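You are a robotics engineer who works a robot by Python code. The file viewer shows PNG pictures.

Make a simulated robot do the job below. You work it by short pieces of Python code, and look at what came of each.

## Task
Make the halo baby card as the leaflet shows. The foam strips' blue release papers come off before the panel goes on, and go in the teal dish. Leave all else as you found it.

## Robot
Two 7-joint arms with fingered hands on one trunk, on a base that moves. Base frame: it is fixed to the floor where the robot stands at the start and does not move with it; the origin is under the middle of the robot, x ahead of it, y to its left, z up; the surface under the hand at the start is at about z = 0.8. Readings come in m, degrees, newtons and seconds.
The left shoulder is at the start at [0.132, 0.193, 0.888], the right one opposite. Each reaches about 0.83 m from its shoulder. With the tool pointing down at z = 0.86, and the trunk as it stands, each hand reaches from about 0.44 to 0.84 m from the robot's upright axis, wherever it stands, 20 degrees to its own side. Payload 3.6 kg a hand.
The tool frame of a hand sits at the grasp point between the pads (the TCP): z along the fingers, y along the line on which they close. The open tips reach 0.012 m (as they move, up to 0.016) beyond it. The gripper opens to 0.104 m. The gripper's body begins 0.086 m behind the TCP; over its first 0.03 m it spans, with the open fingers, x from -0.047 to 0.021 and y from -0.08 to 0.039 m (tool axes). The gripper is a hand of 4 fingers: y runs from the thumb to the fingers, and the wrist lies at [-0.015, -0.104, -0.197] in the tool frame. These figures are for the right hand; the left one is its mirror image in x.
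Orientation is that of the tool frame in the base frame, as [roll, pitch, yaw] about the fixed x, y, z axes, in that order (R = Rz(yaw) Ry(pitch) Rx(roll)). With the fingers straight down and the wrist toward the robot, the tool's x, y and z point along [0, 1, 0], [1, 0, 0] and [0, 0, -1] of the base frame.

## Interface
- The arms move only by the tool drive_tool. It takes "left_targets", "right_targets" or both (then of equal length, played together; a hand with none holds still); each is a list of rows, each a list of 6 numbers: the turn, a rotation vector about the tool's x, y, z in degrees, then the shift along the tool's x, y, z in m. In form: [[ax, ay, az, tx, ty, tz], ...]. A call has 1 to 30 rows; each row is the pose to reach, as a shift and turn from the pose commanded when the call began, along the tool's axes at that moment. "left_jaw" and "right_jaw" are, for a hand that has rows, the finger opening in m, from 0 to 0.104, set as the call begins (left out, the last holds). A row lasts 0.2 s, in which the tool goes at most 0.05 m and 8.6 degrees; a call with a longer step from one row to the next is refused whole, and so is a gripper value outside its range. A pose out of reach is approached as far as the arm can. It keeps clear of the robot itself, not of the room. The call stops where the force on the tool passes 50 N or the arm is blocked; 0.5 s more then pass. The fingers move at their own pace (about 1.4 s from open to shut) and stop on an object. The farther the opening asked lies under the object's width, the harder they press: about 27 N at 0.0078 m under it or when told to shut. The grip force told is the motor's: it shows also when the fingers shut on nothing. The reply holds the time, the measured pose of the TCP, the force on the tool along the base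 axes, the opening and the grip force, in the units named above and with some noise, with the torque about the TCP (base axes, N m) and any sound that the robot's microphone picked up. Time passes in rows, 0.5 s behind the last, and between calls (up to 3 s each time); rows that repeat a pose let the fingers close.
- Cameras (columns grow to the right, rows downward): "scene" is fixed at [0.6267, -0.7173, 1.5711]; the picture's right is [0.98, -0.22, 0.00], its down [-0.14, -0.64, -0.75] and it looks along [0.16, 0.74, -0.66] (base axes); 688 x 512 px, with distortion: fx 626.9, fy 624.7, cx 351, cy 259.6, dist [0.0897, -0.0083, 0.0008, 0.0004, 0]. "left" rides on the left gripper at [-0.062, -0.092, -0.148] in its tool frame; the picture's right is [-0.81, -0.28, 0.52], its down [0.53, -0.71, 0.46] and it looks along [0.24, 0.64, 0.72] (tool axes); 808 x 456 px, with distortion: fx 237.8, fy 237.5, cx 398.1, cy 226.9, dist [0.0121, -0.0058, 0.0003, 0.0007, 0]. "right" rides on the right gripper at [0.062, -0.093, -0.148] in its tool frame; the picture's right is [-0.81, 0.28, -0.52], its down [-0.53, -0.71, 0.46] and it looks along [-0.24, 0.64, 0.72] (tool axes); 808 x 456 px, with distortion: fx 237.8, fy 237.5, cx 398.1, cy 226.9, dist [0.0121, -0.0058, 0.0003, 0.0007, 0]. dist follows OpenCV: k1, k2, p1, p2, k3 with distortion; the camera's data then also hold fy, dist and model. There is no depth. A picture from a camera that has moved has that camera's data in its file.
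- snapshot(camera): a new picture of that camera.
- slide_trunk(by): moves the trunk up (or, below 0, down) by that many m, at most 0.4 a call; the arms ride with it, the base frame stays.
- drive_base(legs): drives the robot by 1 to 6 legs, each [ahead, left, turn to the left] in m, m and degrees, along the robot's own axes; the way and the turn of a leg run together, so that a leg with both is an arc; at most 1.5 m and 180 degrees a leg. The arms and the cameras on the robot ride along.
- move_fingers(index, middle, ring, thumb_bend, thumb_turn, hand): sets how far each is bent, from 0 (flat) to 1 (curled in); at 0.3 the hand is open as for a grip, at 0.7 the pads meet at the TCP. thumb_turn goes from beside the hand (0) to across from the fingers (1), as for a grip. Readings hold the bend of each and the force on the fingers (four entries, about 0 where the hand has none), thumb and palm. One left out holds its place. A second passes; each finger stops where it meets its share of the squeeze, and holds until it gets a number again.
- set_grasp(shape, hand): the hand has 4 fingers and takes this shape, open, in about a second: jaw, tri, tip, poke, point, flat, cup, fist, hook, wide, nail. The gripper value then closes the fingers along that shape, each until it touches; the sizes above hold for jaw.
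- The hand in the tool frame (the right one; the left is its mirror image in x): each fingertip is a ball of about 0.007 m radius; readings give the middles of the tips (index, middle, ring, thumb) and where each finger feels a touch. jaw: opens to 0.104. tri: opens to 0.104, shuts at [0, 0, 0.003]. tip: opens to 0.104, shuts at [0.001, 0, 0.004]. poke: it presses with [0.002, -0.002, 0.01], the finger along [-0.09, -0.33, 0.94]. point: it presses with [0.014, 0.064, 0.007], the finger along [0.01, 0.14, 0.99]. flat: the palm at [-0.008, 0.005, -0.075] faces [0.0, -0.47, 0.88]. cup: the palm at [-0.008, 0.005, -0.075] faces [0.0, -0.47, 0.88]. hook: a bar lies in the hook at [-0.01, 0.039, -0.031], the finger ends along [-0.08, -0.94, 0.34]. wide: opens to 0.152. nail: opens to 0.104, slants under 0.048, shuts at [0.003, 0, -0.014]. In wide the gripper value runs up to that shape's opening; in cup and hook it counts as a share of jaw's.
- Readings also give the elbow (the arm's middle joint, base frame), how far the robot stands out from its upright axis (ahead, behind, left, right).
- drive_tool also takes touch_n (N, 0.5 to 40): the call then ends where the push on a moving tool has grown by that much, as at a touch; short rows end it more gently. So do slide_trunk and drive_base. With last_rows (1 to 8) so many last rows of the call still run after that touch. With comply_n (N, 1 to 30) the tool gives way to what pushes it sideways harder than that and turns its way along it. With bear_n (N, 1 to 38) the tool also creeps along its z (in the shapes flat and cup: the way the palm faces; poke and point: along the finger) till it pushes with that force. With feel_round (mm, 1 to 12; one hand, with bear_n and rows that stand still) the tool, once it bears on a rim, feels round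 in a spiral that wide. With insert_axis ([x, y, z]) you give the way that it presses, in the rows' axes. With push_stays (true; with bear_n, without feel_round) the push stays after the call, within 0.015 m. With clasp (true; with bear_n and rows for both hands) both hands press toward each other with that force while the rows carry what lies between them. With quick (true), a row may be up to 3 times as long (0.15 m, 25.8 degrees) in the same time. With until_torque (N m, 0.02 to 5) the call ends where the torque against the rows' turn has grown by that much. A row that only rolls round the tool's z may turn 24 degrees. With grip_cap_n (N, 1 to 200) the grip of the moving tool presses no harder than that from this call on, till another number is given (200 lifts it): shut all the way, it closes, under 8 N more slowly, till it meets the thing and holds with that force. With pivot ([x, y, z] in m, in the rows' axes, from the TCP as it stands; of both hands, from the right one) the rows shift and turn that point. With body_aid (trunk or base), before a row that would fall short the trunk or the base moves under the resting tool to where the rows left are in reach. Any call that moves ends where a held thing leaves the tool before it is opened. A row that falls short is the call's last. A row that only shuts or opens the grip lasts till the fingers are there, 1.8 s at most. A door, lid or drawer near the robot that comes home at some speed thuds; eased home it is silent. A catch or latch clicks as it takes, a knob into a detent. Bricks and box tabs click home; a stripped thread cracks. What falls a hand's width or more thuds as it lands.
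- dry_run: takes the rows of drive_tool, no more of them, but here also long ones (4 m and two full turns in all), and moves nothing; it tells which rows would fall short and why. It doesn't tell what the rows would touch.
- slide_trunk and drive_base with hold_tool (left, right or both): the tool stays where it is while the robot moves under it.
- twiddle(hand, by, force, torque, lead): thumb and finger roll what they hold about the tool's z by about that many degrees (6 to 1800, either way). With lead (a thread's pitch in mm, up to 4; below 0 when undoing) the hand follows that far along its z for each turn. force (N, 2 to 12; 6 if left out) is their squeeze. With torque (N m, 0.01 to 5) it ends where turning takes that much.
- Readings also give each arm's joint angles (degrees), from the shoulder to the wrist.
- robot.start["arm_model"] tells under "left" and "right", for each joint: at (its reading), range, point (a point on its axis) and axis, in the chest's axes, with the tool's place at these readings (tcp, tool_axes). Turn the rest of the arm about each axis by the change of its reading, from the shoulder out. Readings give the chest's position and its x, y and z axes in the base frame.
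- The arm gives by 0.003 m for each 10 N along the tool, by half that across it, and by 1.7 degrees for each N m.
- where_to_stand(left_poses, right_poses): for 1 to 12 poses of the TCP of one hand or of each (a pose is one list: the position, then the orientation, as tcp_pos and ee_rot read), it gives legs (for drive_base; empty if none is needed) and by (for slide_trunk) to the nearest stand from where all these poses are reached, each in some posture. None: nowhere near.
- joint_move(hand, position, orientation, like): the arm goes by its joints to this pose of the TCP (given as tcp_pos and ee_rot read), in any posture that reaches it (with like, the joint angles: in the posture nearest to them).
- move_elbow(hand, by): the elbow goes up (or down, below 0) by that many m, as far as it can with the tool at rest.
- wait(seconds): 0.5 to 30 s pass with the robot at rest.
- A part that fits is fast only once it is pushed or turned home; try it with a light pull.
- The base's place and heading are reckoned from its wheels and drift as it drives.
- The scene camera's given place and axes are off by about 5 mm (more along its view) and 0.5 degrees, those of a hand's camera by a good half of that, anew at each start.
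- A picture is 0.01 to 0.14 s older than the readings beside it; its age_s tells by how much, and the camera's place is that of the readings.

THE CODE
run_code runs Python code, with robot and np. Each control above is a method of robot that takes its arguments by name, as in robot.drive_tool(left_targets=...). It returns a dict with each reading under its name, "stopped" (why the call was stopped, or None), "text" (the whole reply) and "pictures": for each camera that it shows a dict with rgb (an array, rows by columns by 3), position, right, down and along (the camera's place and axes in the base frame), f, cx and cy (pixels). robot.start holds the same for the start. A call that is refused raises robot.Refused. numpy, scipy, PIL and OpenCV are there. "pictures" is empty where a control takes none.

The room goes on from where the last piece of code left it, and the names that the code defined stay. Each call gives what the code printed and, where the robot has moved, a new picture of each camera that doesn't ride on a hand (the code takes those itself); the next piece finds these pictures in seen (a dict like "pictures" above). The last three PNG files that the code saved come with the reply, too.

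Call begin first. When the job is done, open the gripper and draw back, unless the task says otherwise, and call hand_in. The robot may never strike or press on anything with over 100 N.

Request:
begin()

```text
The code runs in /workdir/runs/start0.
clock: 0.0
left_tcp_pos: [0.4795, 0.3434, 0.935]
left_ee_rot: [-180.0, 0.0, 89.9]
left_force: [1.0, -0.7, -0.8]
left_torque: [0.01, -0.01, 0.03]
left_grip_width: 0.1037
left_grip_force: 0.0
left_shape: jaw
left_bend: [0.3, 0.3, 0.3, 0.3, 0.97]
left_finger forces: [0.0, 0.1, 0.0, 0.0, 0.0, 0.1]
left_fingertips: [[-0.0059, 0.0579, 0.0028], [0.0111, 0.0583, 0.0042], [0.027, 0.0591, -0.0004], [-0.0001, -0.0586, 0.0019]]
left_joint angles: [125.0, 68.5, -24.9, 112.4, 83.1, -115.2, 33.4]
left_elbow: [0.2608, 0.4773, 0.897]
right_tcp_pos: [0.5322, -0.1239, 0.9585]
right_ee_rot: [-179.9, 0.0, 90.0]
right_force: [0.3, 0.4, -0.9]
right_torque: [0.03, 0.0, 0.03]
right_grip_width: 0.1034
right_grip_force: 0.0
right_shape: jaw
right_bend: [0.3, 0.3, 0.3, 0.3, 0.97]
right_finger forces: [0.0, 0.0, 0.1, 0.0, 0.0, 0.1]
right_fingertips: [[0.0054, 0.0581, 0.0023], [-0.0111, 0.0593, 0.0044], [-0.0281, 0.0585, 0.0001], [0.0001, -0.0594, 0.0016]]
right_joint angles: [149.3, 36.7, -55.1, 107.3, -101.2, 115.1, -117.2]
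right_elbow: [0.3815, -0.3622, 0.9752]
trunk travel left (down, up): [-0.125, 0.411]
robot x, y, heading: [-0.0037, -0.0006, 0.0]
stands out: [0.608, 0.299, 0.554, 0.435]
chest position: [0.1164, -0.0008, 0.9033]
chest axes: [[0.722, 0.0, -0.6919], [0.0, 1.0, 0.0], [0.6919, 0.0, 0.722]]
at 0 s; pictures: scene
```

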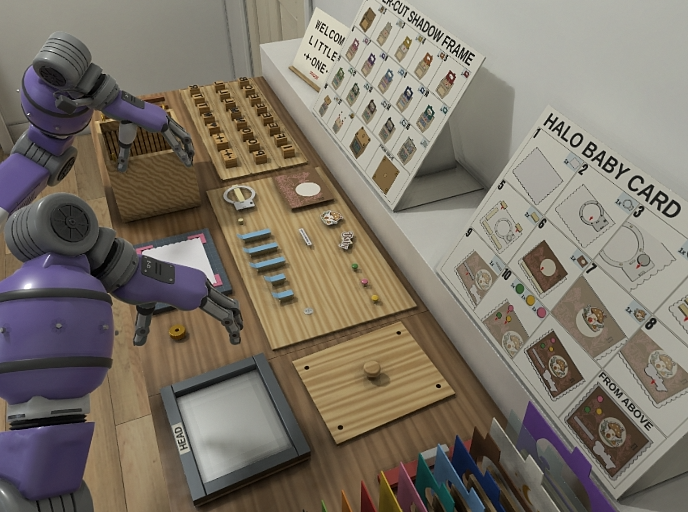

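```python
from PIL import Image
import cv2, json
print(robot.start.keys())
print(robot.start['text'])
print(robot.start['arm_model'])
def save(img,name,scale=1):
    im=Image.fromarray(img)
    if scale!=1: im=im.resize((int(im.width*scale),int(im.height*scale)),Image.LANCZOS)
    im.save(name)
s=robot.snapshot(camera='scene'); l=robot.snapshot(camera='left'); r=robot.snapshot(camera='right')
print(l['text'])
print({k:v for k,v in l['pictures']['left'].items() if k!='rgb'})
save(s['pictures']['scene']['rgb'],'s.png',2)
save(l['pictures']['left']['rgb'],'l.png',2)
save(r['pictures']['right']['rgb'],'r.png',2)
```

```text
dict_keys(['stopped', 'text', 'clock', 'left_tcp_pos', 'left_ee_rot', 'left_force', 'left_torque', 'left_grip_width', 'left_grip_force', 'left_shape', 'left_bend', 'left_finger forces', 'left_fingertips', 'left_joint angles', 'left_elbow', 'right_tcp_pos', 'right_ee_rot', 'right_force', 'right_torque', 'right_grip_width', 'right_grip_force', 'right_shape', 'right_bend', 'right_finger forces', 'right_fingertips', 'right_joint angles', 'right_elbow', 'trunk travel left (down, up)', 'robot x, y, heading', 'stands out', 'chest position', 'chest axes', 'pictures', 'arm_model'])
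clock: 0.0
left_tcp_pos: [0.4795, 0.3434, 0.935]
left_ee_rot: [-180.0, 0.0, 89.9]
left_force: [1.0, -0.7, -0.8]
left_torque: [0.01, -0.01, 0.03]
left_grip_width: 0.1037
left_grip_force: 0.0
left_shape: jaw
left_bend: [0.3, 0.3, 0.3, 0.3, 0.97]
left_finger forces: [0.0, 0.1, 0.0, 0.0, 0.0, 0.1]
left_fingertips: [[-0.0059, 0.0579, 0.0028], [0.0111, 0.0583, 0.0042], [0.027, 0.0591, -0.0004], [-0.0001, -0.0586, 0.0019]]
left_joint angles: [125.0, 68.5, -24.9, 112.4, 83.1, -115.2, 33.4]
left_elbow: [0.2608, 0.4773, 0.897]
right_tcp_pos: [0.5322, -0.1239, 0.9585]
right_ee_rot: [-179.9, 0.0, 90.0]
right_force: [0.3, 0.4, -0.9]
right_torque: [0.03, 0.0, 0.03]
right_grip_width: 0.1034
right_grip_force: 0.0
right_shape: jaw
right_bend: [0.3, 0.3, 0.3, 0.3, 0.97]
right_finger forces: [0.0, 0.0, 0.1, 0.0, 0.0, 0.1]
right_fingertips: [[0.0054, 0.0581, 0.0023], [-0.0111, 0.0593, 0.0044], [-0.0281, 0.0585, 0.0001], [0.0001, -0.0594, 0.0016]]
right_joint angles: [149.3, 36.7, -55.1, 107.3, -101.2, 115.1, -117.2]
right_elbow: [0.3815, -0.3622, 0.9752]
trunk travel left (down, up): [-0.125, 0.411]
robot x, y, heading: [-0.0037, -0.0006, 0.0]
stands out: [0.608, 0.299, 0.554, 0.435]
chest position: [0.1164, -0.0008, 0.9033]
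chest axes: [[0.722, 0.0, -0.6919], [0.0, 1.0, 0.0], [0.6919, 0.0, 0.722]]
{'left': {'at': [124.99, 68.54, -24.9, 112.44, 83.14, -115.17, 33.36], 'range': [[-66.0, 170.0], [-23.0, 147.0], [-147.0, 147.0], [2.0, 144.0], [-164.0, 164.0], [-115.0, 115.0], [-172.0, 172.0]], 'point': [[0.02, 0.1246, 0.0], [0.02, 0.1926, 0.0], [0.0481, 0.2797, 0.0196], [0.1077, 0.4785, 0.0937], [0.0861, 0.456, 0.1852], [0.0276, 0.3585, 0.3447], [0.0819, 0.3585, 0.3358]], 'axis': [[0.0, -1.0, 0.0], [-0.5735, 0.0, 0.8192], [-0.2998, -0.9306, -0.2099], [0.933, -0.3319, 0.1392], [0.2985, 0.4977, -0.8144], [-0.0881, -0.8353, -0.5427], [-0.9871, 0.0, 0.1603]], 'slides': [False, False, False, False, False, False, False], 'tcp': [0.2395, 0.3435, 0.2745], 'tool_axes': [[0.0, 1.0, -0.0001], [0.7221, 0.0001, 0.6918], [0.6918, -0.0001, -0.7221]]}, 'right': {'at': [149.29, 36.69, -55.05, 107.31, -101.18, 115.15, -117.18], 'range': [[-66.0, 170.0], [-23.0, 147.0], [-147.0, 147.0], [2.0, 144.0], [-164.0, 164.0], [-115.0, 115.0], [-172.0, 172.0]], 'point': [[0.02, -0.1246, 0.0], [0.02, -0.1926, 0.0], [0.0583, -0.2485, 0.0645], [0.1407, -0.3599, 0.2359], [0.1175, -0.2966, 0.3052], [0.0483, -0.1388, 0.3984], [0.1026, -0.1388, 0.3896]], 'axis': [[0.0, -1.0, 0.0], [0.8598, 0.0, -0.5107], [0.4095, -0.5975, 0.6894], [-0.8795, -0.4594, 0.1244], [-0.3533, 0.8053, 0.4761], [-0.1423, 0.4567, -0.8782], [0.9871, -0.0001, -0.16]], 'slides': [False, False, False, False, False, False, False], 'tcp': [0.2602, -0.1239, 0.3283], 'tool_axes': [[0.0, 1.0, -0.0002], [0.7219, 0.0001, 0.692], [0.692, -0.0001, -0.7219]]}}
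taken
{'position': array([0.3879, 0.2805, 1.0839]), 'right': array([-0.276 , -0.81  , -0.5174]), 'down': array([-0.7134,  0.5334, -0.4544]), 'along': array([ 0.6441,  0.2438, -0.7251]), 'f': 237.8, 'cx': 398.1, 'cy': 226.9, 'fy': 237.5, 'dist': array([ 0.0121, -0.0058,  0.0003,  0.0007,  0.    ]), 'model': 'radial', 'age_s': 0.017}
at 0 s; pictures: s.png, l.png, r.png
```

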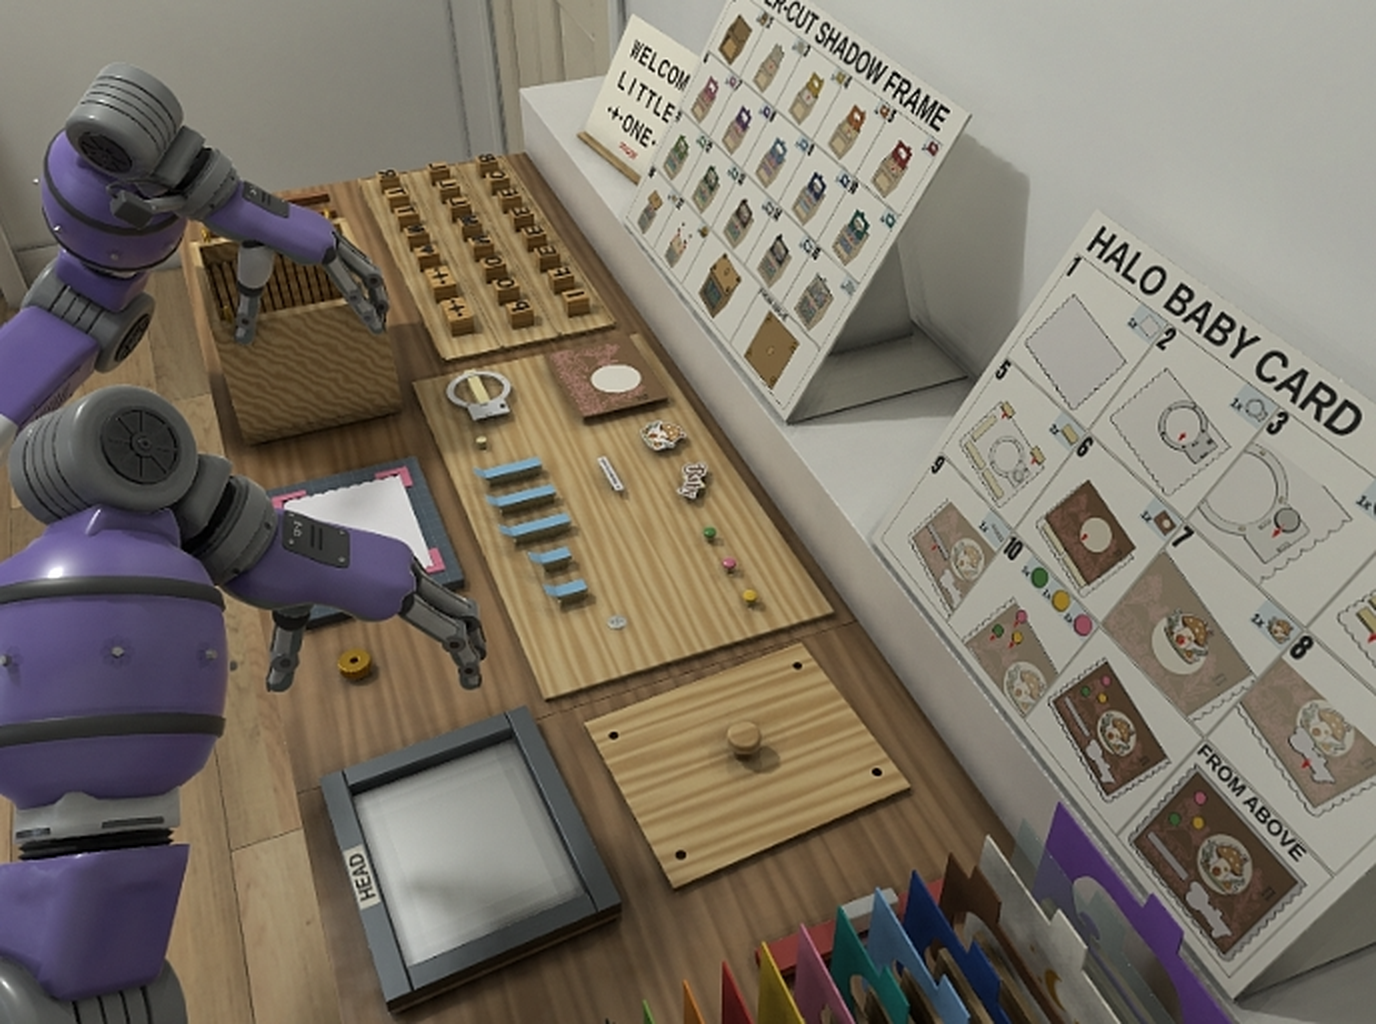

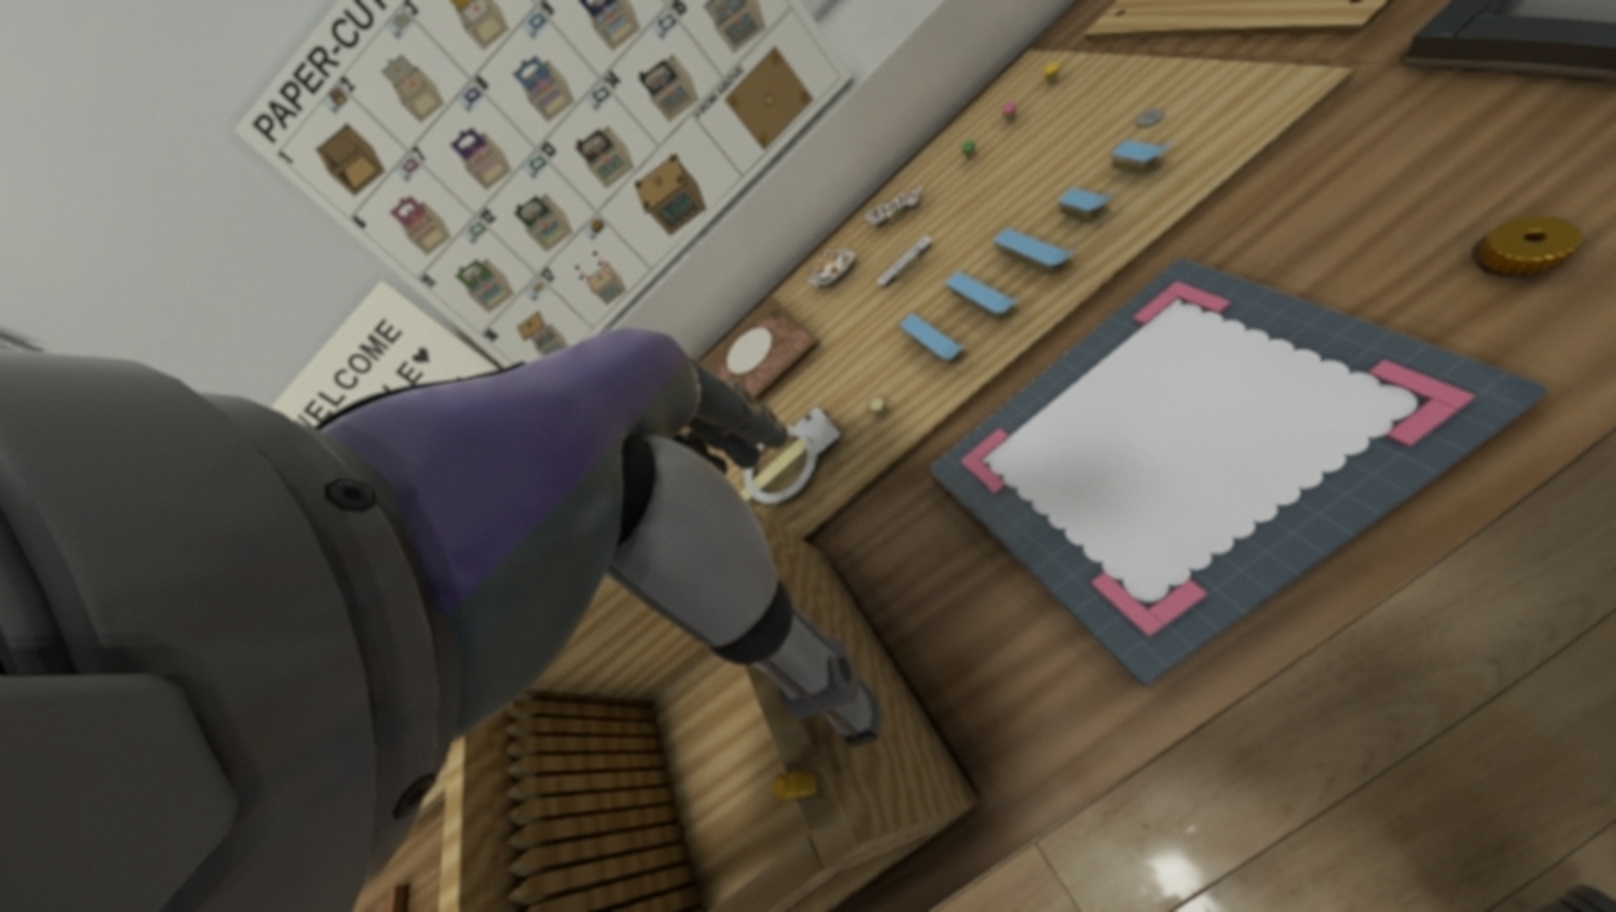

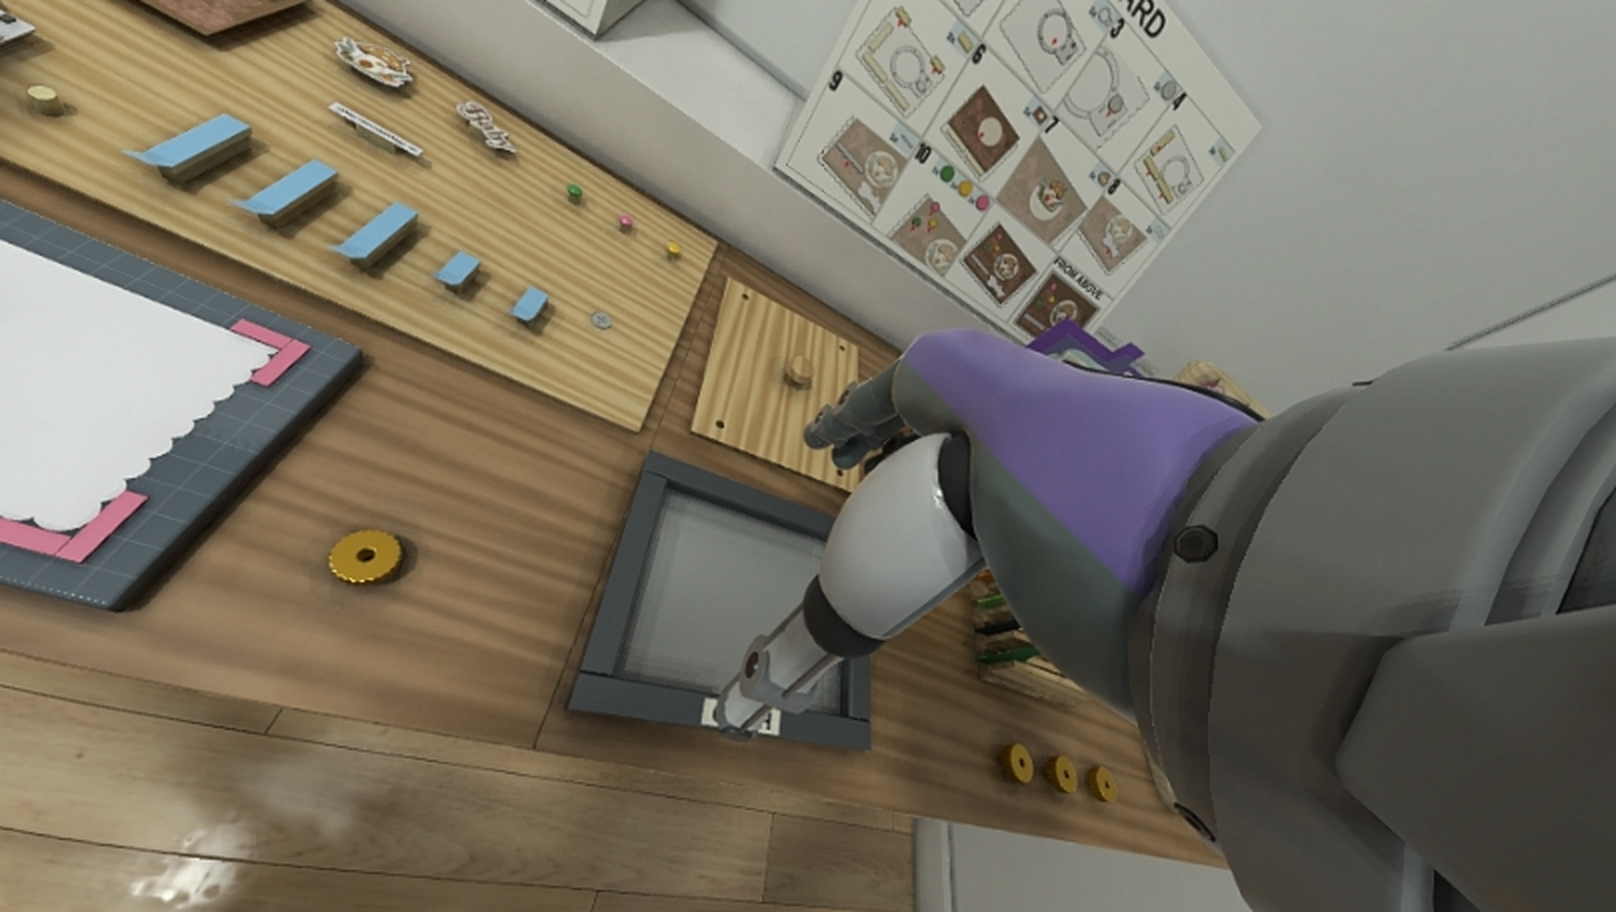

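```python
from scipy.spatial.transform import Rotation as Rot
np.set_printoptions(precision=4,suppress=True,linewidth=160)
def Kd(p):
    return np.array([[p['f'],0,p['cx']],[0,p.get('fy',p['f']),p['cy']],[0,0,1.]]), np.array(p.get('dist',np.zeros(5)),float)
def camR(p):
    M=np.array([p['right'],p['down'],p['along']],float).T
    u,_,vt=np.linalg.svd(M); return u@vt
def ray(p,uv):
    K,d=Kd(p)
    x=cv2.undistortPoints(np.array([[uv]],float),K,d)[0,0]
    v=camR(p)@np.array([x[0],x[1],1.]); return np.array(p['position'],float),v/np.linalg.norm(v)
def onz(p,uv,z):
    o,v=ray(p,uv); return o+v*(z-o[2])/v[2]
def proj(p,P):
    K,d=Kd(p); P=np.atleast_2d(np.array(P,float))
    Q=(P-np.array(p['position']))@camR(p)
    uv,_=cv2.projectPoints(Q.reshape(-1,1,3),np.zeros(3),np.zeros(3),K,d)
    return uv.reshape(-1,2)
def tri(obs):
    A=np.zeros((3,3));b=np.zeros(3);rs=[]
    for p,uv in obs:
        o,v=ray(p,uv);M=np.eye(3)-np.outer(v,v);A+=M;b+=M@o;rs.append((o,M))
    X=np.linalg.solve(A,b)
    return X,[round(float(np.linalg.norm(M@(X-o))),4) for o,M in rs]
def rect(p,c,ex,ey,w,h,res):
    # rectified view of plane: centre c, image right ex, image down ey, size w,h metres, res m/px
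    W=int(w/res);H=int(h/res)
    gx,gy=np.meshgrid((np.arange(W)-W/2)*res,(np.arange(H)-H/2)*res)
    P=np.array(c)[None,None]+gx[...,None]*np.array(ex)+gy[...,None]*np.array(ey)
    Q=(P.reshape(-1,3)-np.array(p['position']))@camR(p)
    K,d=Kd(p)
    z=np.maximum(Q[:,2],1e-3);x=Q[:,0]/z;y=Q[:,1]/z;r2=x*x+y*y
    f=1+d[0]*r2+d[1]*r2*r2
    xd=x*f+2*d[2]*x*y+d[3]*(r2+2*x*x); yd=y*f+d[2]*(r2+2*y*y)+2*d[3]*x*y
    u=K[0,0]*xd+K[0,2]; v=K[1,1]*yd+K[1,2]
    bad=(r2>6)|(Q[:,2]<1e-3); u[bad]=-10
    return cv2.remap(p['rgb'],u.reshape(H,W).astype(np.float32),v.reshape(H,W).astype(np.float32),cv2.INTER_CUBIC)
def top(p,cx,cy,z,w,h,res,grid=None):
    # top view: image up = +x, image right = -y
    im=rect(p,[cx,cy,z],[0,-1,0],[-1,0,0],w,h,res).copy()
    if grid:
        H,W=im.shape[:2]
        for y in np.arange(np.ceil((cy-w/2)/grid)*grid,cy+w/2,grid):
            u=int(round(W/2-(y-cy)/res)); cv2.line(im,(u,0),(u,10),(255,0,0),1); cv2.putText(im,'%.3f'%y,(u-20,22),0,0.4,(255,0,0),1)
            for x in np.arange(np.ceil((cx-h/2)/grid)*grid,cx+h/2,grid):
                v=int(round(H/2-(x-cx)/res)); cv2.drawMarker(im,(u,v),(255,0,0),cv2.MARKER_CROSS,5,1)
        for x in np.arange(np.ceil((cx-h/2)/grid)*grid,cx+h/2,grid):
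            v=int(round(H/2-(x-cx)/res)); cv2.line(im,(0,v),(10,v),(255,0,0),1); cv2.putText(im,'%.3f'%x,(12,v+4),0,0.4,(255,0,0),1)
    return im
S0=s['pictures']['scene'];L0=l['pictures']['left'];R0=r['pictures']['right']
h=lambda u,v:((u+.5)/2-.5,(v+.5)/2-.5)
print('green',tri([(S0,h(710,533)),(L0,h(968,147)),(R0,h(574,190))]))
print('yellow',tri([(S0,h(750,596)),(L0,h(1051,69)),(R0,h(673,249))]))
print('cell',tri([(S0,h(617,622)),(L0,h(1150,117)),(R0,h(601,319))]))
print('board corner',tri([(S0,h(548,697)),(L0,h(1350,70)),(R0,h(640,429))]))
print('board corner2',tri([(S0,h(833,612)),(L0,h(1031,50)),(R0,h(718,240))]))
print('nut',tri([(S0,h(354,659)),(L0,h(1535,236)),(R0,h(366,554))]))
print('leaf bl',tri([(S0,h(868,541)),(R0,h(776,166))]))
print('leaf green',tri([(S0,h(1039,577)),(R0,h(947,173))]))
print('leaf pink',tri([(S0,h(1083,625)),(R0,h(983,202))]))
print('leaf 3',tri([(S0,h(1279,421)),(R0,h(1117,27))]))
print('leaf 7',tri([(S0,h(1183,537)),(R0,h(1052,124))]))
print('leaf 9',tri([(S0,h(939,465)),(R0,h(836,80))]))
print('leaf cell',tri([(S0,h(1286,520)),(R0,h(1115,104))]))
save(top(S0,0.65,0.1,0.8,1.4,0.7,0.001,0.1),'t.png')
```

```text
green (array([0.8182, 0.1139, 0.8146]), [0.0023, 0.0042, 0.0045])
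yellow (array([0.8331, 0.0245, 0.8158]), [0.0016, 0.0046, 0.0048])
cell (array([0.7168, 0.0269, 0.8068]), [0.0021, 0.003, 0.0041])
board corner (array([ 0.6484, -0.0439,  0.8055]), [0.0029, 0.002, 0.0035])
board corner2 (array([0.9017, 0.0018, 0.8054]), [0.0024, 0.004, 0.0036])
nut (array([0.4994, 0.0239, 0.8145]), [0.0042, 0.0016, 0.0033])
leaf bl (array([ 0.9223, -0.0094,  0.8915]), [0.0008, 0.0008])
leaf green (array([ 0.9932, -0.1489,  0.9652]), [0.0002, 0.0002])
leaf pink (array([ 1.0019, -0.1986,  0.9657]), [0.0002, 0.0002])
leaf 3 (array([ 1.0926, -0.1978,  1.1186]), [0.0002, 0.0002])
leaf 7 (array([ 1.0484, -0.2061,  1.0423]), [0.0001, 0.0001])
leaf 9 (array([ 0.9713, -0.0141,  0.9647]), [0.0004, 0.0004])
leaf cell (array([ 1.0793, -0.2457,  1.0837]), [0.0003, 0.0003])
at 0 s; pictures: t.png
```

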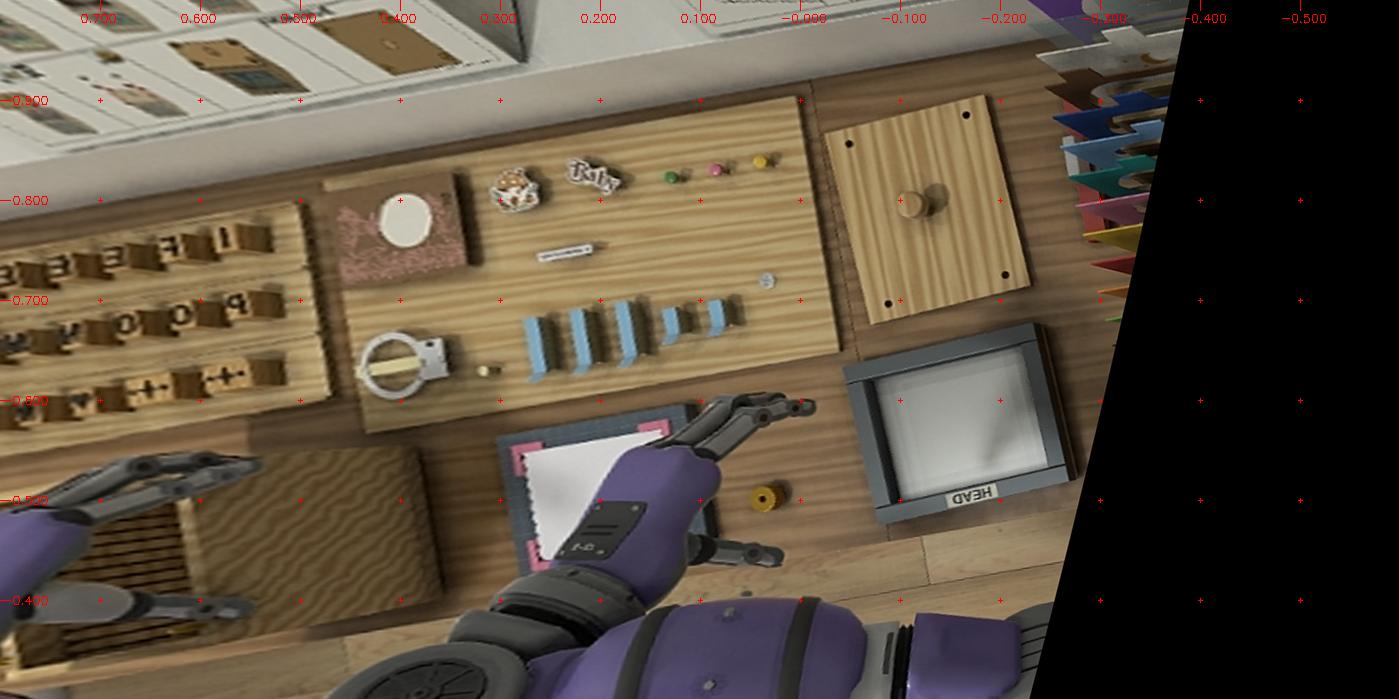

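```python
ST={}
def upd(r):
    for k,v in r.items():
        if k not in('pictures','text'): ST[k]=v
    return r
upd(robot.start)
def pose(hand):
    return np.array(ST[hand+'_tcp_pos'],float), Rot.from_euler('xyz',ST[hand+'_ee_rot'],degrees=True).as_matrix()
def brief(hand=None):
    for hd in ([hand] if hand else ['left','right']):
        print(hd,'pos',ST[hd+'_tcp_pos'],'rot',ST[hd+'_ee_rot'],'F',ST[hd+'_force'],'w',ST[hd+'_grip_width'],'gf',ST[hd+'_grip_force'],'ff',ST[hd+'_finger forces'],'q',ST[hd+'_joint angles'],'elb',ST[hd+'_elbow'])
    print('t',ST['clock'],'stopped',ST['stopped'])
def snap(c):
    return robot.snapshot(camera=c)['pictures'][c]
r=upd(robot.slide_trunk(by=0.2)); print(r['text'])
L1=snap('left');R1=snap('right')
save(L1['rgb'],'l.png',2);save(R1['rgb'],'r.png',2)
```

```text
clock: 3.1
left_tcp_pos: [0.4792, 0.3441, 1.1323]
left_ee_rot: [-180.0, 0.0, 89.9]
left_force: [-0.5, 0.3, -0.4]
left_torque: [-0.02, 0.0, -0.01]
left_grip_width: 0.1037
left_grip_force: 0.0
left_shape: jaw
left_bend: [0.3, 0.3, 0.3, 0.3, 0.97]
left_finger forces: [0.0, 0.0, 0.1, 0.0, 0.1, 0.0]
left_fingertips: [[-0.0059, 0.0579, 0.0028], [0.0111, 0.0583, 0.0042], [0.027, 0.0591, -0.0004], [-0.0001, -0.0586, 0.0019]]
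left_joint angles: [112.9, 61.0, -25.5, 105.1, 73.8, -114.8, 28.3]
left_elbow: [0.2467, 0.4586, 1.0942]
right_tcp_pos: [0.5329, -0.124, 1.1571]
right_ee_rot: [-179.9, 0.1, 90.1]
right_force: [0.9, -0.2, -0.2]
right_torque: [0.0, 0.03, -0.01]
right_grip_width: 0.1034
right_grip_force: 0.0
right_shape: jaw
right_bend: [0.3, 0.3, 0.3, 0.3, 0.97]
right_finger forces: [0.0, 0.1, 0.0, 0.1, 0.1, 0.1]
right_fingertips: [[0.0054, 0.0581, 0.0023], [-0.0111, 0.0593, 0.0044], [-0.0281, 0.0585, 0.0001], [0.0001, -0.0594, 0.0016]]
right_joint angles: [139.2, 35.4, -61.0, 98.3, -104.8, 108.4, -123.8]
right_elbow: [0.3363, -0.3528, 1.1838]
trunk travel left (down, up): [-0.325, 0.211]
robot x, y, heading: [-0.0037, -0.0006, 0.0]
stands out: [0.608, 0.279, 0.535, 0.429]
chest position: [0.0664, -0.001, 1.1059]
chest axes: [[0.8389, 0.0, -0.5443], [0.0, 1.0, 0.0], [0.5443, 0.0, 0.8389]]
at 3 s; pictures: scene, l.png, r.png
```

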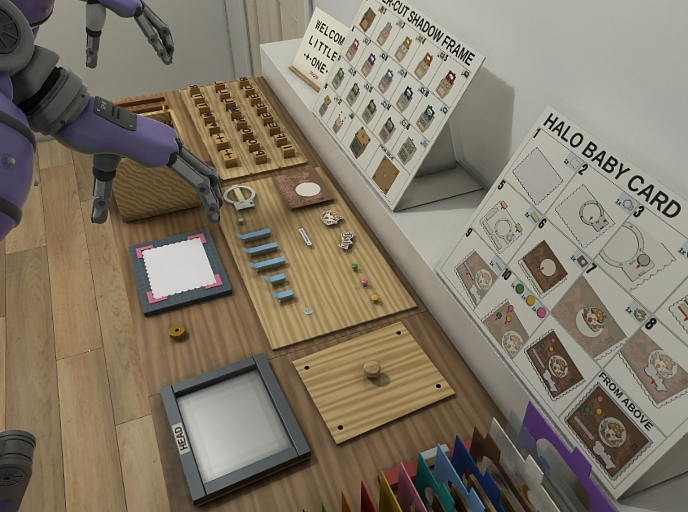

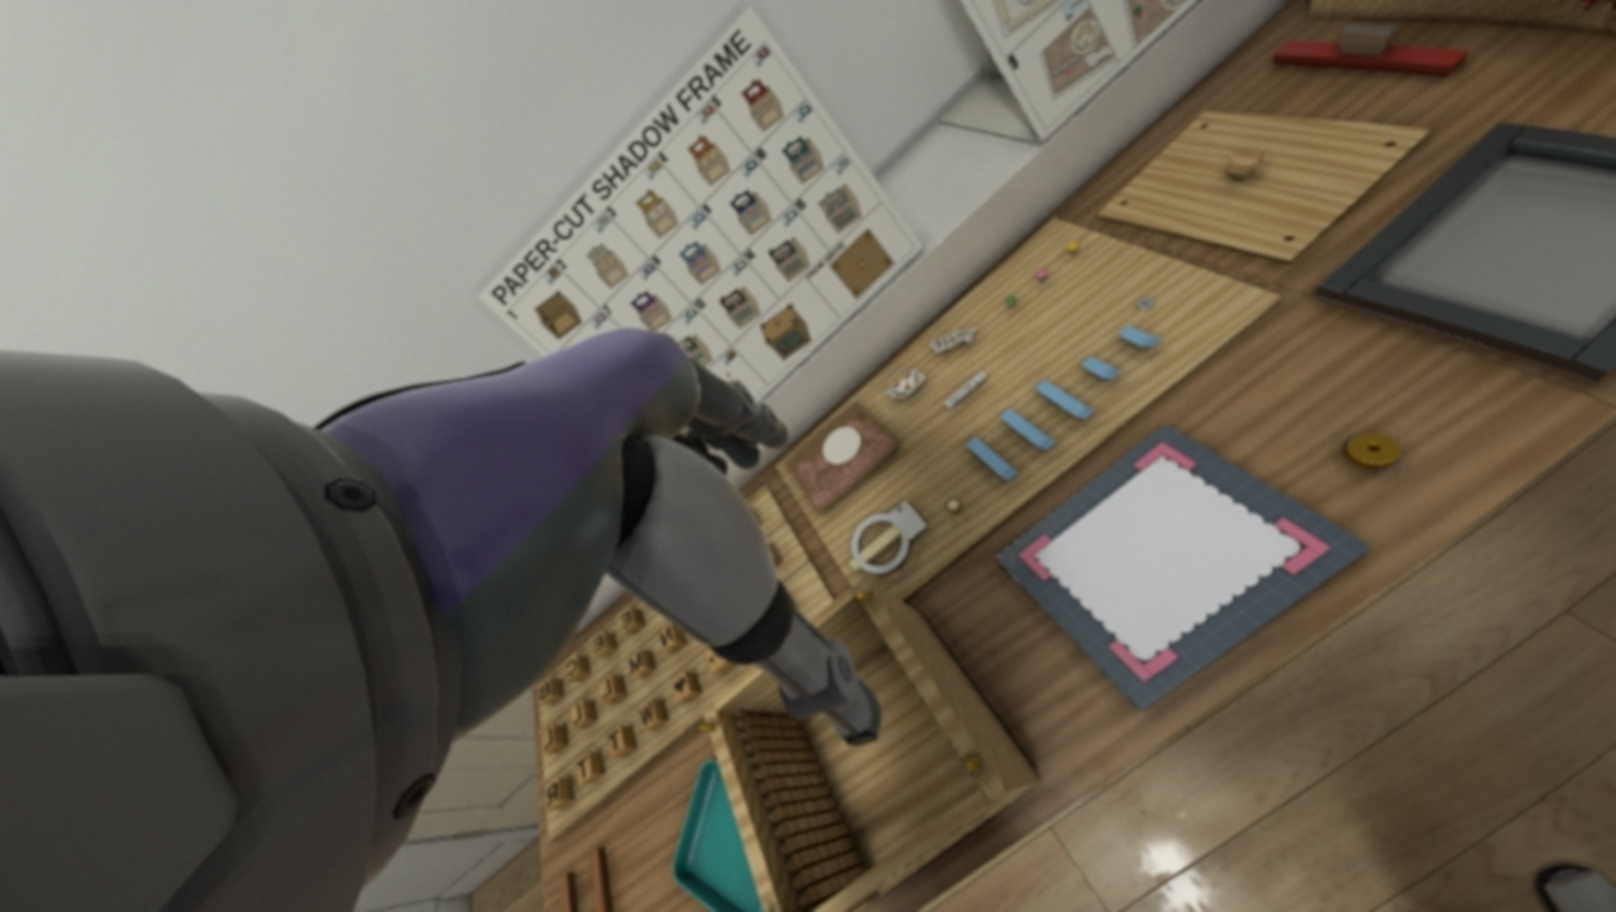

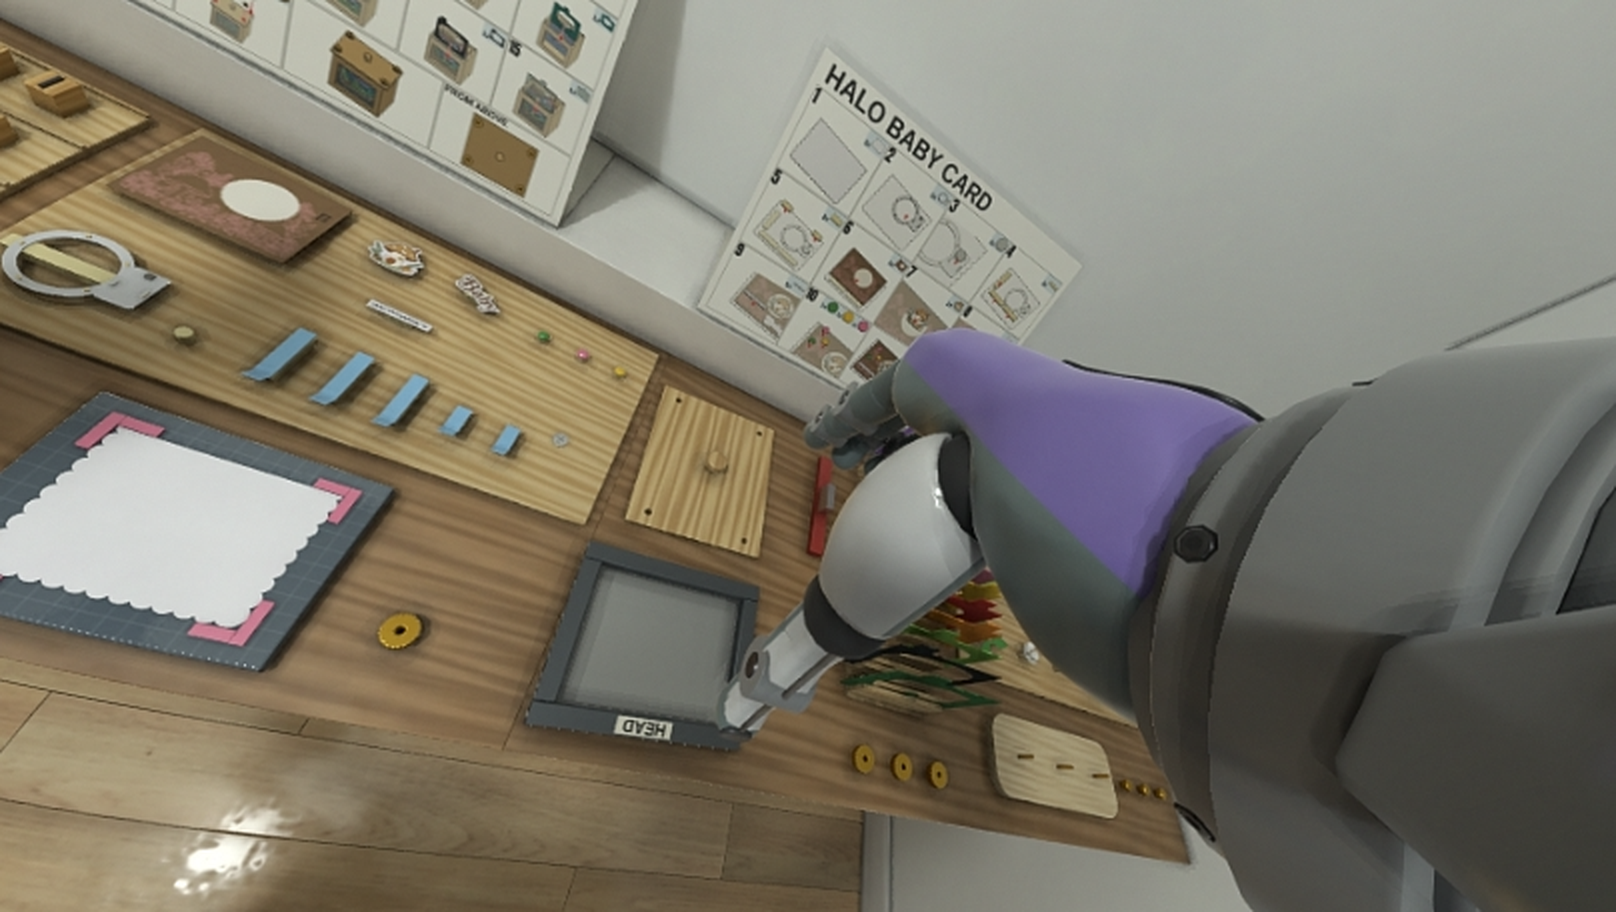

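```python
TH=np.radians(10.2)
U=np.array([np.cos(TH),np.sin(TH),0]); V=np.array([-np.sin(TH),np.cos(TH),0]); Z=np.array([0,0,1.])
RD=np.array([[0,1,0],[1,0,0],[0,0,-1.]])
def Rz(a): return Rot.from_euler('z',a,degrees=True).as_matrix()
def Rax(ax,a): return Rot.from_rotvec(np.array(ax,float)/np.linalg.norm(ax)*np.radians(a)).as_matrix()
def eul(R): return Rot.from_matrix(R).as_euler('xyz',degrees=True)
CMD={}
def cur(hand):
    if hand in CMD and CMD[hand] is not None: return CMD[hand]
    return pose(hand)
def rows_for(hand,wps,step=0.03,astep=6,start=None):
    p0,R0=start or cur(hand); rows=[]; pa,Ra=p0,R0
    for pb,Rb in wps:
        pb=np.array(pb,float); Rb=Ra if Rb is None else Rb
        rv=Rot.from_matrix(Ra.T@Rb).as_rotvec()
        n=max(1,int(np.ceil(max(np.linalg.norm(pb-pa)/step,np.degrees(np.linalg.norm(rv))/astep)-1e-9)))
        for i in range(1,n+1):
            t=i/n; p=pa+(pb-pa)*t; R=Ra@Rot.from_rotvec(rv*t).as_matrix()
            rows.append((p,R))
        pa,Ra=pb,Rb
    return rows
def rel(start,rows):
    p0,R0=start
    return [[float(x) for x in list(np.degrees(Rot.from_matrix(R0.T@R).as_rotvec()))+list(R0.T@(p-p0))] for p,R in rows]
def dry(hand,wps):
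    st=cur(hand); rows=[]; Ra=st[1]
    for p,R in wps:
        Ra=Ra if R is None else R; rows.append((np.array(p,float),Ra))
    return robot.dry_run(**{hand+'_targets':rel(st,rows)})['text']
def go(hand,wps,step=0.03,astep=6,jaw=None,hold=0,**kw):
    if isinstance(wps,tuple): wps=[wps]
    rows=rows_for(hand,wps,step,astep); rows+= [rows[-1]]*hold
    while rows:
        ch,rows=rows[:30],rows[30:]
        a={hand+'_targets':rel(cur(hand),ch)}
        if jaw is not None: a[hand+'_jaw']=float(jaw); jaw=None
        r=upd(robot.drive_tool(**a,**kw))
        pm,Rm=pose(hand)
        err=np.linalg.norm(pm-ch[-1][0]); aerr=np.degrees(Rot.from_matrix(Rm.T@ch[-1][1]).magnitude())
        if r['stopped'] or err>0.006 or aerr>3 or 'bear_n' in kw:
            CMD[hand]=None
            if r['stopped'] or ('bear_n' not in kw):
                print('!! stopped:',r['stopped'],'err %.4f %.1f'%(err,aerr)); break
        else: CMD[hand]=ch[-1]
    extra=[x for x in r['text'].split('\n') if not any(x.startswith(k) for k in ('clock','left_','right_','trunk travel','robot x','stands out','chest'))]
    if extra: print(extra)
    return r
# camera mount in tool frame
def mount(hand,p):
    pt,Rt=pose(hand); return Rt.T@(np.array(p['position'])-pt), Rt.T@camR(p)
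MNT={'left':mount('left',L1),'right':mount('right',R1)}
print(MNT)
def lookpose(hand,C,T,uv,Rref):
    c,Rc=MNT[hand]; d=Rc@np.array([(uv[0]-398.1)/237.8,(uv[1]-226.9)/237.5,1]); d/=np.linalg.norm(d)
    w=np.array(T,float)-np.array(C,float); w/=np.linalg.norm(w)
    a=Rref@d; ax=np.cross(a,w); ang=np.degrees(np.arctan2(np.linalg.norm(ax),a@w))
    R=Rax(ax,ang)@Rref
    return np.array(C)-R@c,R
th=np.radians(30.5); LUP=U*np.sin(th)+Z*np.cos(th); LN=-U*np.cos(th)+Z*np.sin(th); LR=-V
LO=np.array([0.9223,-0.0094,0.8915])
avg=np.mean([snap('scene')['rgb'].astype(float) for i in range(6)],0).astype(np.uint8)
Sa=dict(S0);Sa['rgb']=avg
save(rect(Sa,LO+LR*0.22+LUP*0.18,LR,-LUP,0.5,0.42,0.0004),'t.png')
HP=np.array([[0.006,0.066,0.01],[-0.035,0.066,0.01],[0,-0.066,0.01],[-0.047,0.07,-0.06],[0.024,0.07,-0.06],[-0.047,0.04,-0.11],[0.024,0.04,-0.11]])
for a,b in [(0.11,0.22),(0.3,0.22),(0.11,0.09),(0.3,0.09)]:
    T=LO+LR*a+LUP*b
    p,R=lookpose('right',T+LN*0.22,T,(270,130),Rz(10)@RD)
    print(p,eul(R),'clear',((p+HP@R.T-LO)@LN).min(),'zmin',(p+HP@R.T)[:,2].min()); print(dry('right',[(p,R)]))
```

```text
{'left': (array([-0.0632, -0.0912, -0.1509]), array([[-0.8104,  0.5321,  0.2452],
       [-0.275 , -0.715 ,  0.6427],
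       [ 0.5173,  0.4534,  0.7258]])), 'right': (array([ 0.0625, -0.0928, -0.1496]), array([[-0.812 , -0.5291, -0.2464],
       [ 0.2723, -0.7168,  0.6419],
       [-0.5163,  0.4541,  0.7261]]))}
[ 0.9837 -0.2269  1.0844] [163.6569   7.512   81.7208] clear 0.02711154787333394 zmin 1.0564686903958713
right hand would fall short: row 1 (row 1: the arm is stretched; short by 0.208 m and 9.0 degrees; no clear posture reaches the last pose from here; it does with the base 0.3 m ahead and 0.0 to the left; with body_aid the robot looks for a place from which the rows are in reach)
right fingertips at the last pose, as now bent (base frame): [[1.04, -0.228, 1.1], [1.039, -0.245, 1.101], [1.035, -0.261, 1.107], [0.927, -0.222, 1.068]]
[ 1.0174 -0.4139  1.0844] [163.6569   7.512   81.7208] clear 0.027111547873333842 zmin 1.0564686903958713
right hand would fall short: row 1 (row 1: joint 7 at its end (1 is at the shoulder); short by 0.285 m and 9.0 degrees; no clear posture reaches the last pose from here; it does with the base 0.3 m ahead and 0.0 to the left; with body_aid the robot looks for a place from which the rows are in reach)
right fingertips at the last pose, as now bent (base frame): [[1.073, -0.415, 1.099], [1.072, -0.432, 1.101], [1.069, -0.448, 1.107], [0.961, -0.409, 1.068]]
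[ 0.9188 -0.2385  0.9724] [163.6569   7.512   81.7208] clear 0.027111547873333912 zmin 0.944456899538473
right hand would fall short: row 1 (row 1: the arm is stretched; short by 0.111 m and 4.0 degrees; no clear posture reaches the last pose from here; it does with the base 0.2 m ahead and 0.0 to the left; with body_aid the robot looks for a place from which the rows are in reach)
right fingertips at the last pose, as now bent (base frame): [[0.975, -0.239, 0.987], [0.974, -0.256, 0.989], [0.971, -0.272, 0.995], [0.863, -0.233, 0.956]]
[ 0.9524 -0.4255  0.9724] [163.6569   7.512   81.7208] clear 0.027111547873333915 zmin 0.944456899538473
right hand would fall short: row 1 (row 1: joint 7 at its end (1 is at the shoulder); short by 0.2 m and 6.0 degrees; no clear posture reaches the last pose from here; it does with the base 0.2 m ahead and 0.0 to the left; with body_aid the robot looks for a place from which the rows are in reach)
right fingertips at the last pose, as now bent (base frame): [[1.009, -0.426, 0.987], [1.007, -0.443, 0.989], [1.004, -0.459, 0.995], [0.896, -0.42, 0.956]]
at 3 s; pictures: scene, t.png
```

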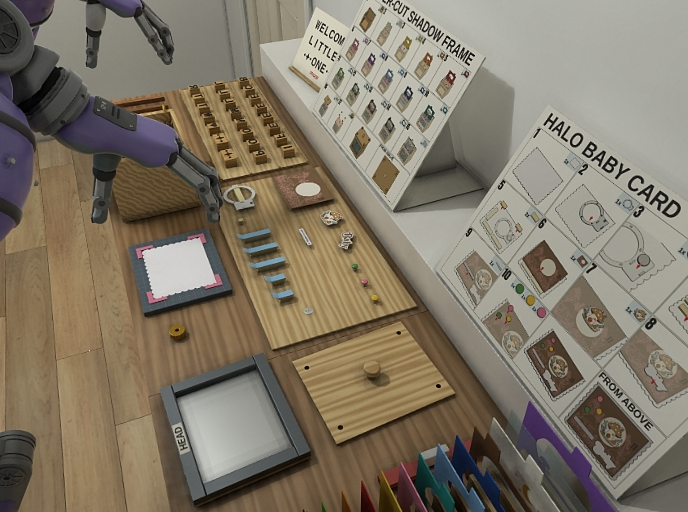

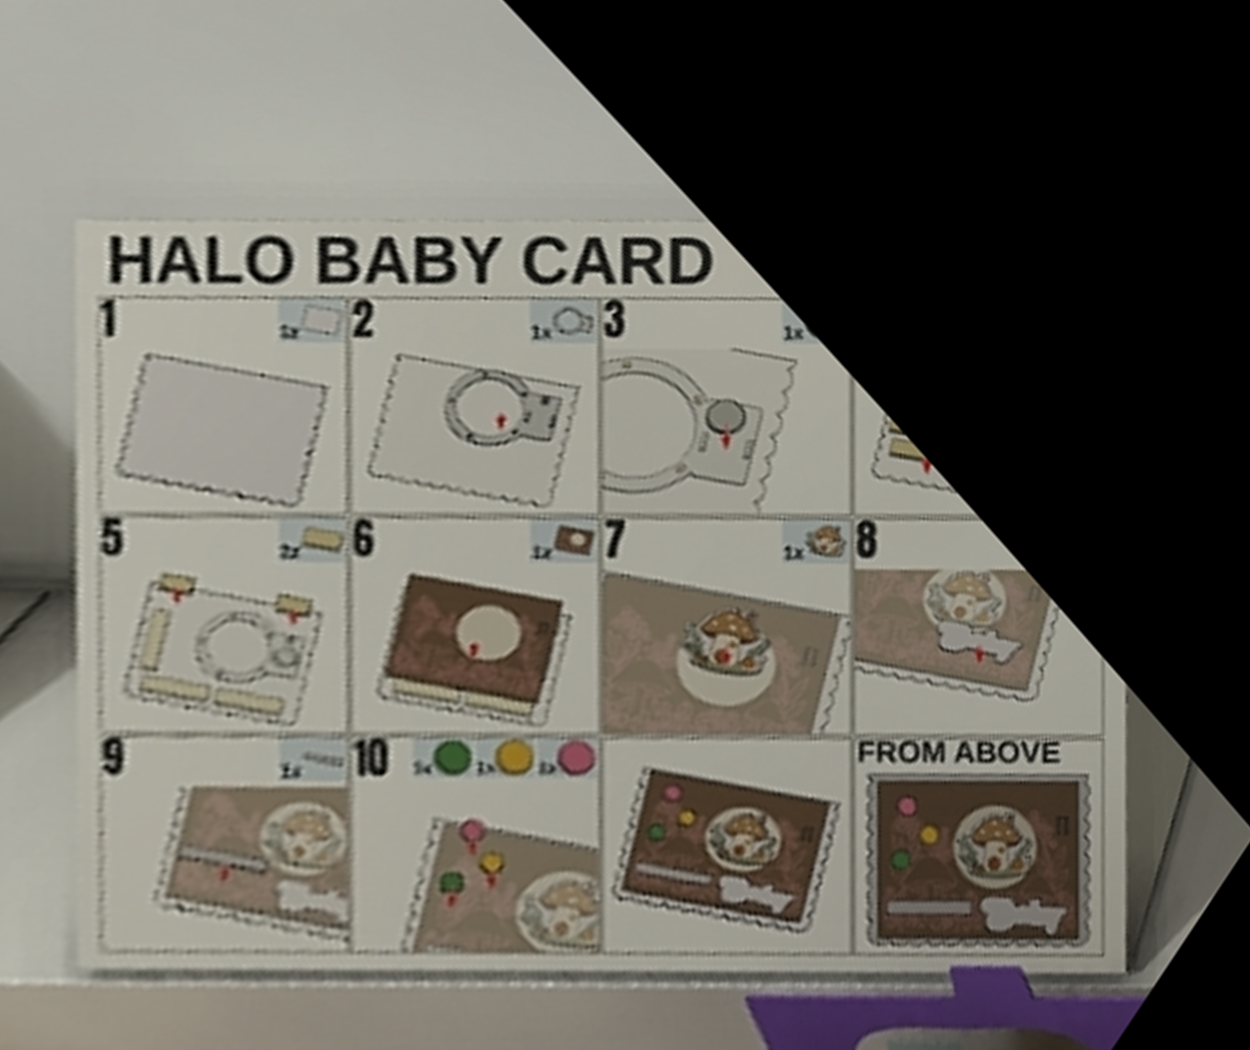

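```python
print(onz(S0,(35,440),0.15),onz(S0,(35,440),0.3))
for a,b,d,uv,yaw in [(0.3,0.16,0.3,(330,120),10),(0.2,0.16,0.32,(330,120),10),(0.2,0.10,0.28,(330,120),10),(0.3,0.07,0.27,(330,120),0),(0.3,0.07,0.27,(380,100),0)]:
    T=LO+LR*a+LUP*b
    p,R=lookpose('right',T+LN*d,T,uv,Rz(yaw)@RD)
    print(p,eul(R),'clear',((p+HP@R.T-LO)@LN).min(),'zmin',(p+HP@R.T)[:,2].min()); print(dry('right',[(p,R)]))
# rack top
print(onz(S0,(529,402),0.95),onz(S0,(529,402),1.0))
print(tri([(S0,h(1060,802)),(R0,h(1068,321))]))
```

```text
[0.0469 0.3678 0.15  ] [0.1081 0.2533 0.3   ]
[ 0.911  -0.4106  1.0504] [173.0573   5.1128  89.9543] clear 0.09269055472127434 zmin 1.0325662882344857
right hand would fall short: row 1 (row 1: joint 7 at its end (1 is at the shoulder); short by 0.207 m and 3.0 degrees; no clear posture reaches the last pose from here; it does with the base 0.3 m ahead and 0.0 to the left; with body_aid the robot looks for a place from which the rows are in reach)
right fingertips at the last pose, as now bent (base frame): [[0.968, -0.405, 1.056], [0.969, -0.422, 1.057], [0.969, -0.438, 1.062], [0.852, -0.412, 1.043]]
[ 0.8764 -0.3153  1.0606] [173.0573   5.1128  89.9543] clear 0.11269055472127444 zmin 1.0427170554936998
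right hand would fall short: row 1 (row 1: joint 7 at its end (1 is at the shoulder); short by 0.129 m and 3.0 degrees; no clear posture reaches the last pose from here; it does with the base 0.2 m ahead and 0.0 to the left; with body_aid the robot looks for a place from which the rows are in reach)
right fingertips at the last pose, as now bent (base frame): [[0.934, -0.309, 1.066], [0.935, -0.326, 1.067], [0.934, -0.343, 1.072], [0.817, -0.316, 1.054]]
[ 0.8803 -0.3146  0.9886] [173.0573   5.1128  89.9543] clear 0.07269055472127431 zmin 0.9707177713487799
right hand would fall short: row 1 (row 1: joint 7 at its end (1 is at the shoulder); short by 0.12 m and 2.0 degrees; no clear posture reaches the last pose from here; it does with the base 0.2 m ahead and 0.0 to the left; with body_aid the robot looks for a place from which the rows are in reach)
right fingertips at the last pose, as now bent (base frame): [[0.938, -0.309, 0.994], [0.939, -0.326, 0.995], [0.938, -0.342, 1.0], [0.821, -0.315, 0.982]]
[ 0.886  -0.4084  0.9502] [174.0186   0.4451  87.192 ] clear 0.06269055472127431 zmin 0.933348801867874
right hand would fall short: row 1 (row 1: joint 7 at its end (1 is at the shoulder); short by 0.169 m and 2.0 degrees; no clear posture reaches the last pose from here; it does with the base 0.2 m ahead and 0.0 to the left; with body_aid the robot looks for a place from which the rows are in reach)
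right fingertips at the last pose, as now bent (base frame): [[0.944, -0.405, 0.955], [0.944, -0.422, 0.955], [0.943, -0.439, 0.959], [0.827, -0.406, 0.944]]
[ 0.8688 -0.3925  0.9324] [-176.6975   -1.6145   93.4898] clear 0.061147168427863406 zmin 0.91764145589258
right hand would fall short: row 1 (row 1: joint 7 at its end (1 is at the shoulder); short by 0.19 m and 2.0 degrees; no clear posture reaches the last pose from here; it does with the base 0.2 m ahead and 0.0 to the left; with body_aid the robot looks for a place from which the rows are in reach)
right fingertips at the last pose, as now bent (base frame): [[0.925, -0.383, 0.928], [0.927, -0.4, 0.927], [0.929, -0.417, 0.93], [0.809, -0.396, 0.936]]
[ 0.9318 -0.3187  0.95  ] [ 0.9073 -0.3508  1.    ]
(array([ 0.9256, -0.3273,  0.9609]), [0.003, 0.003])
at 3 s; pictures: scene
```

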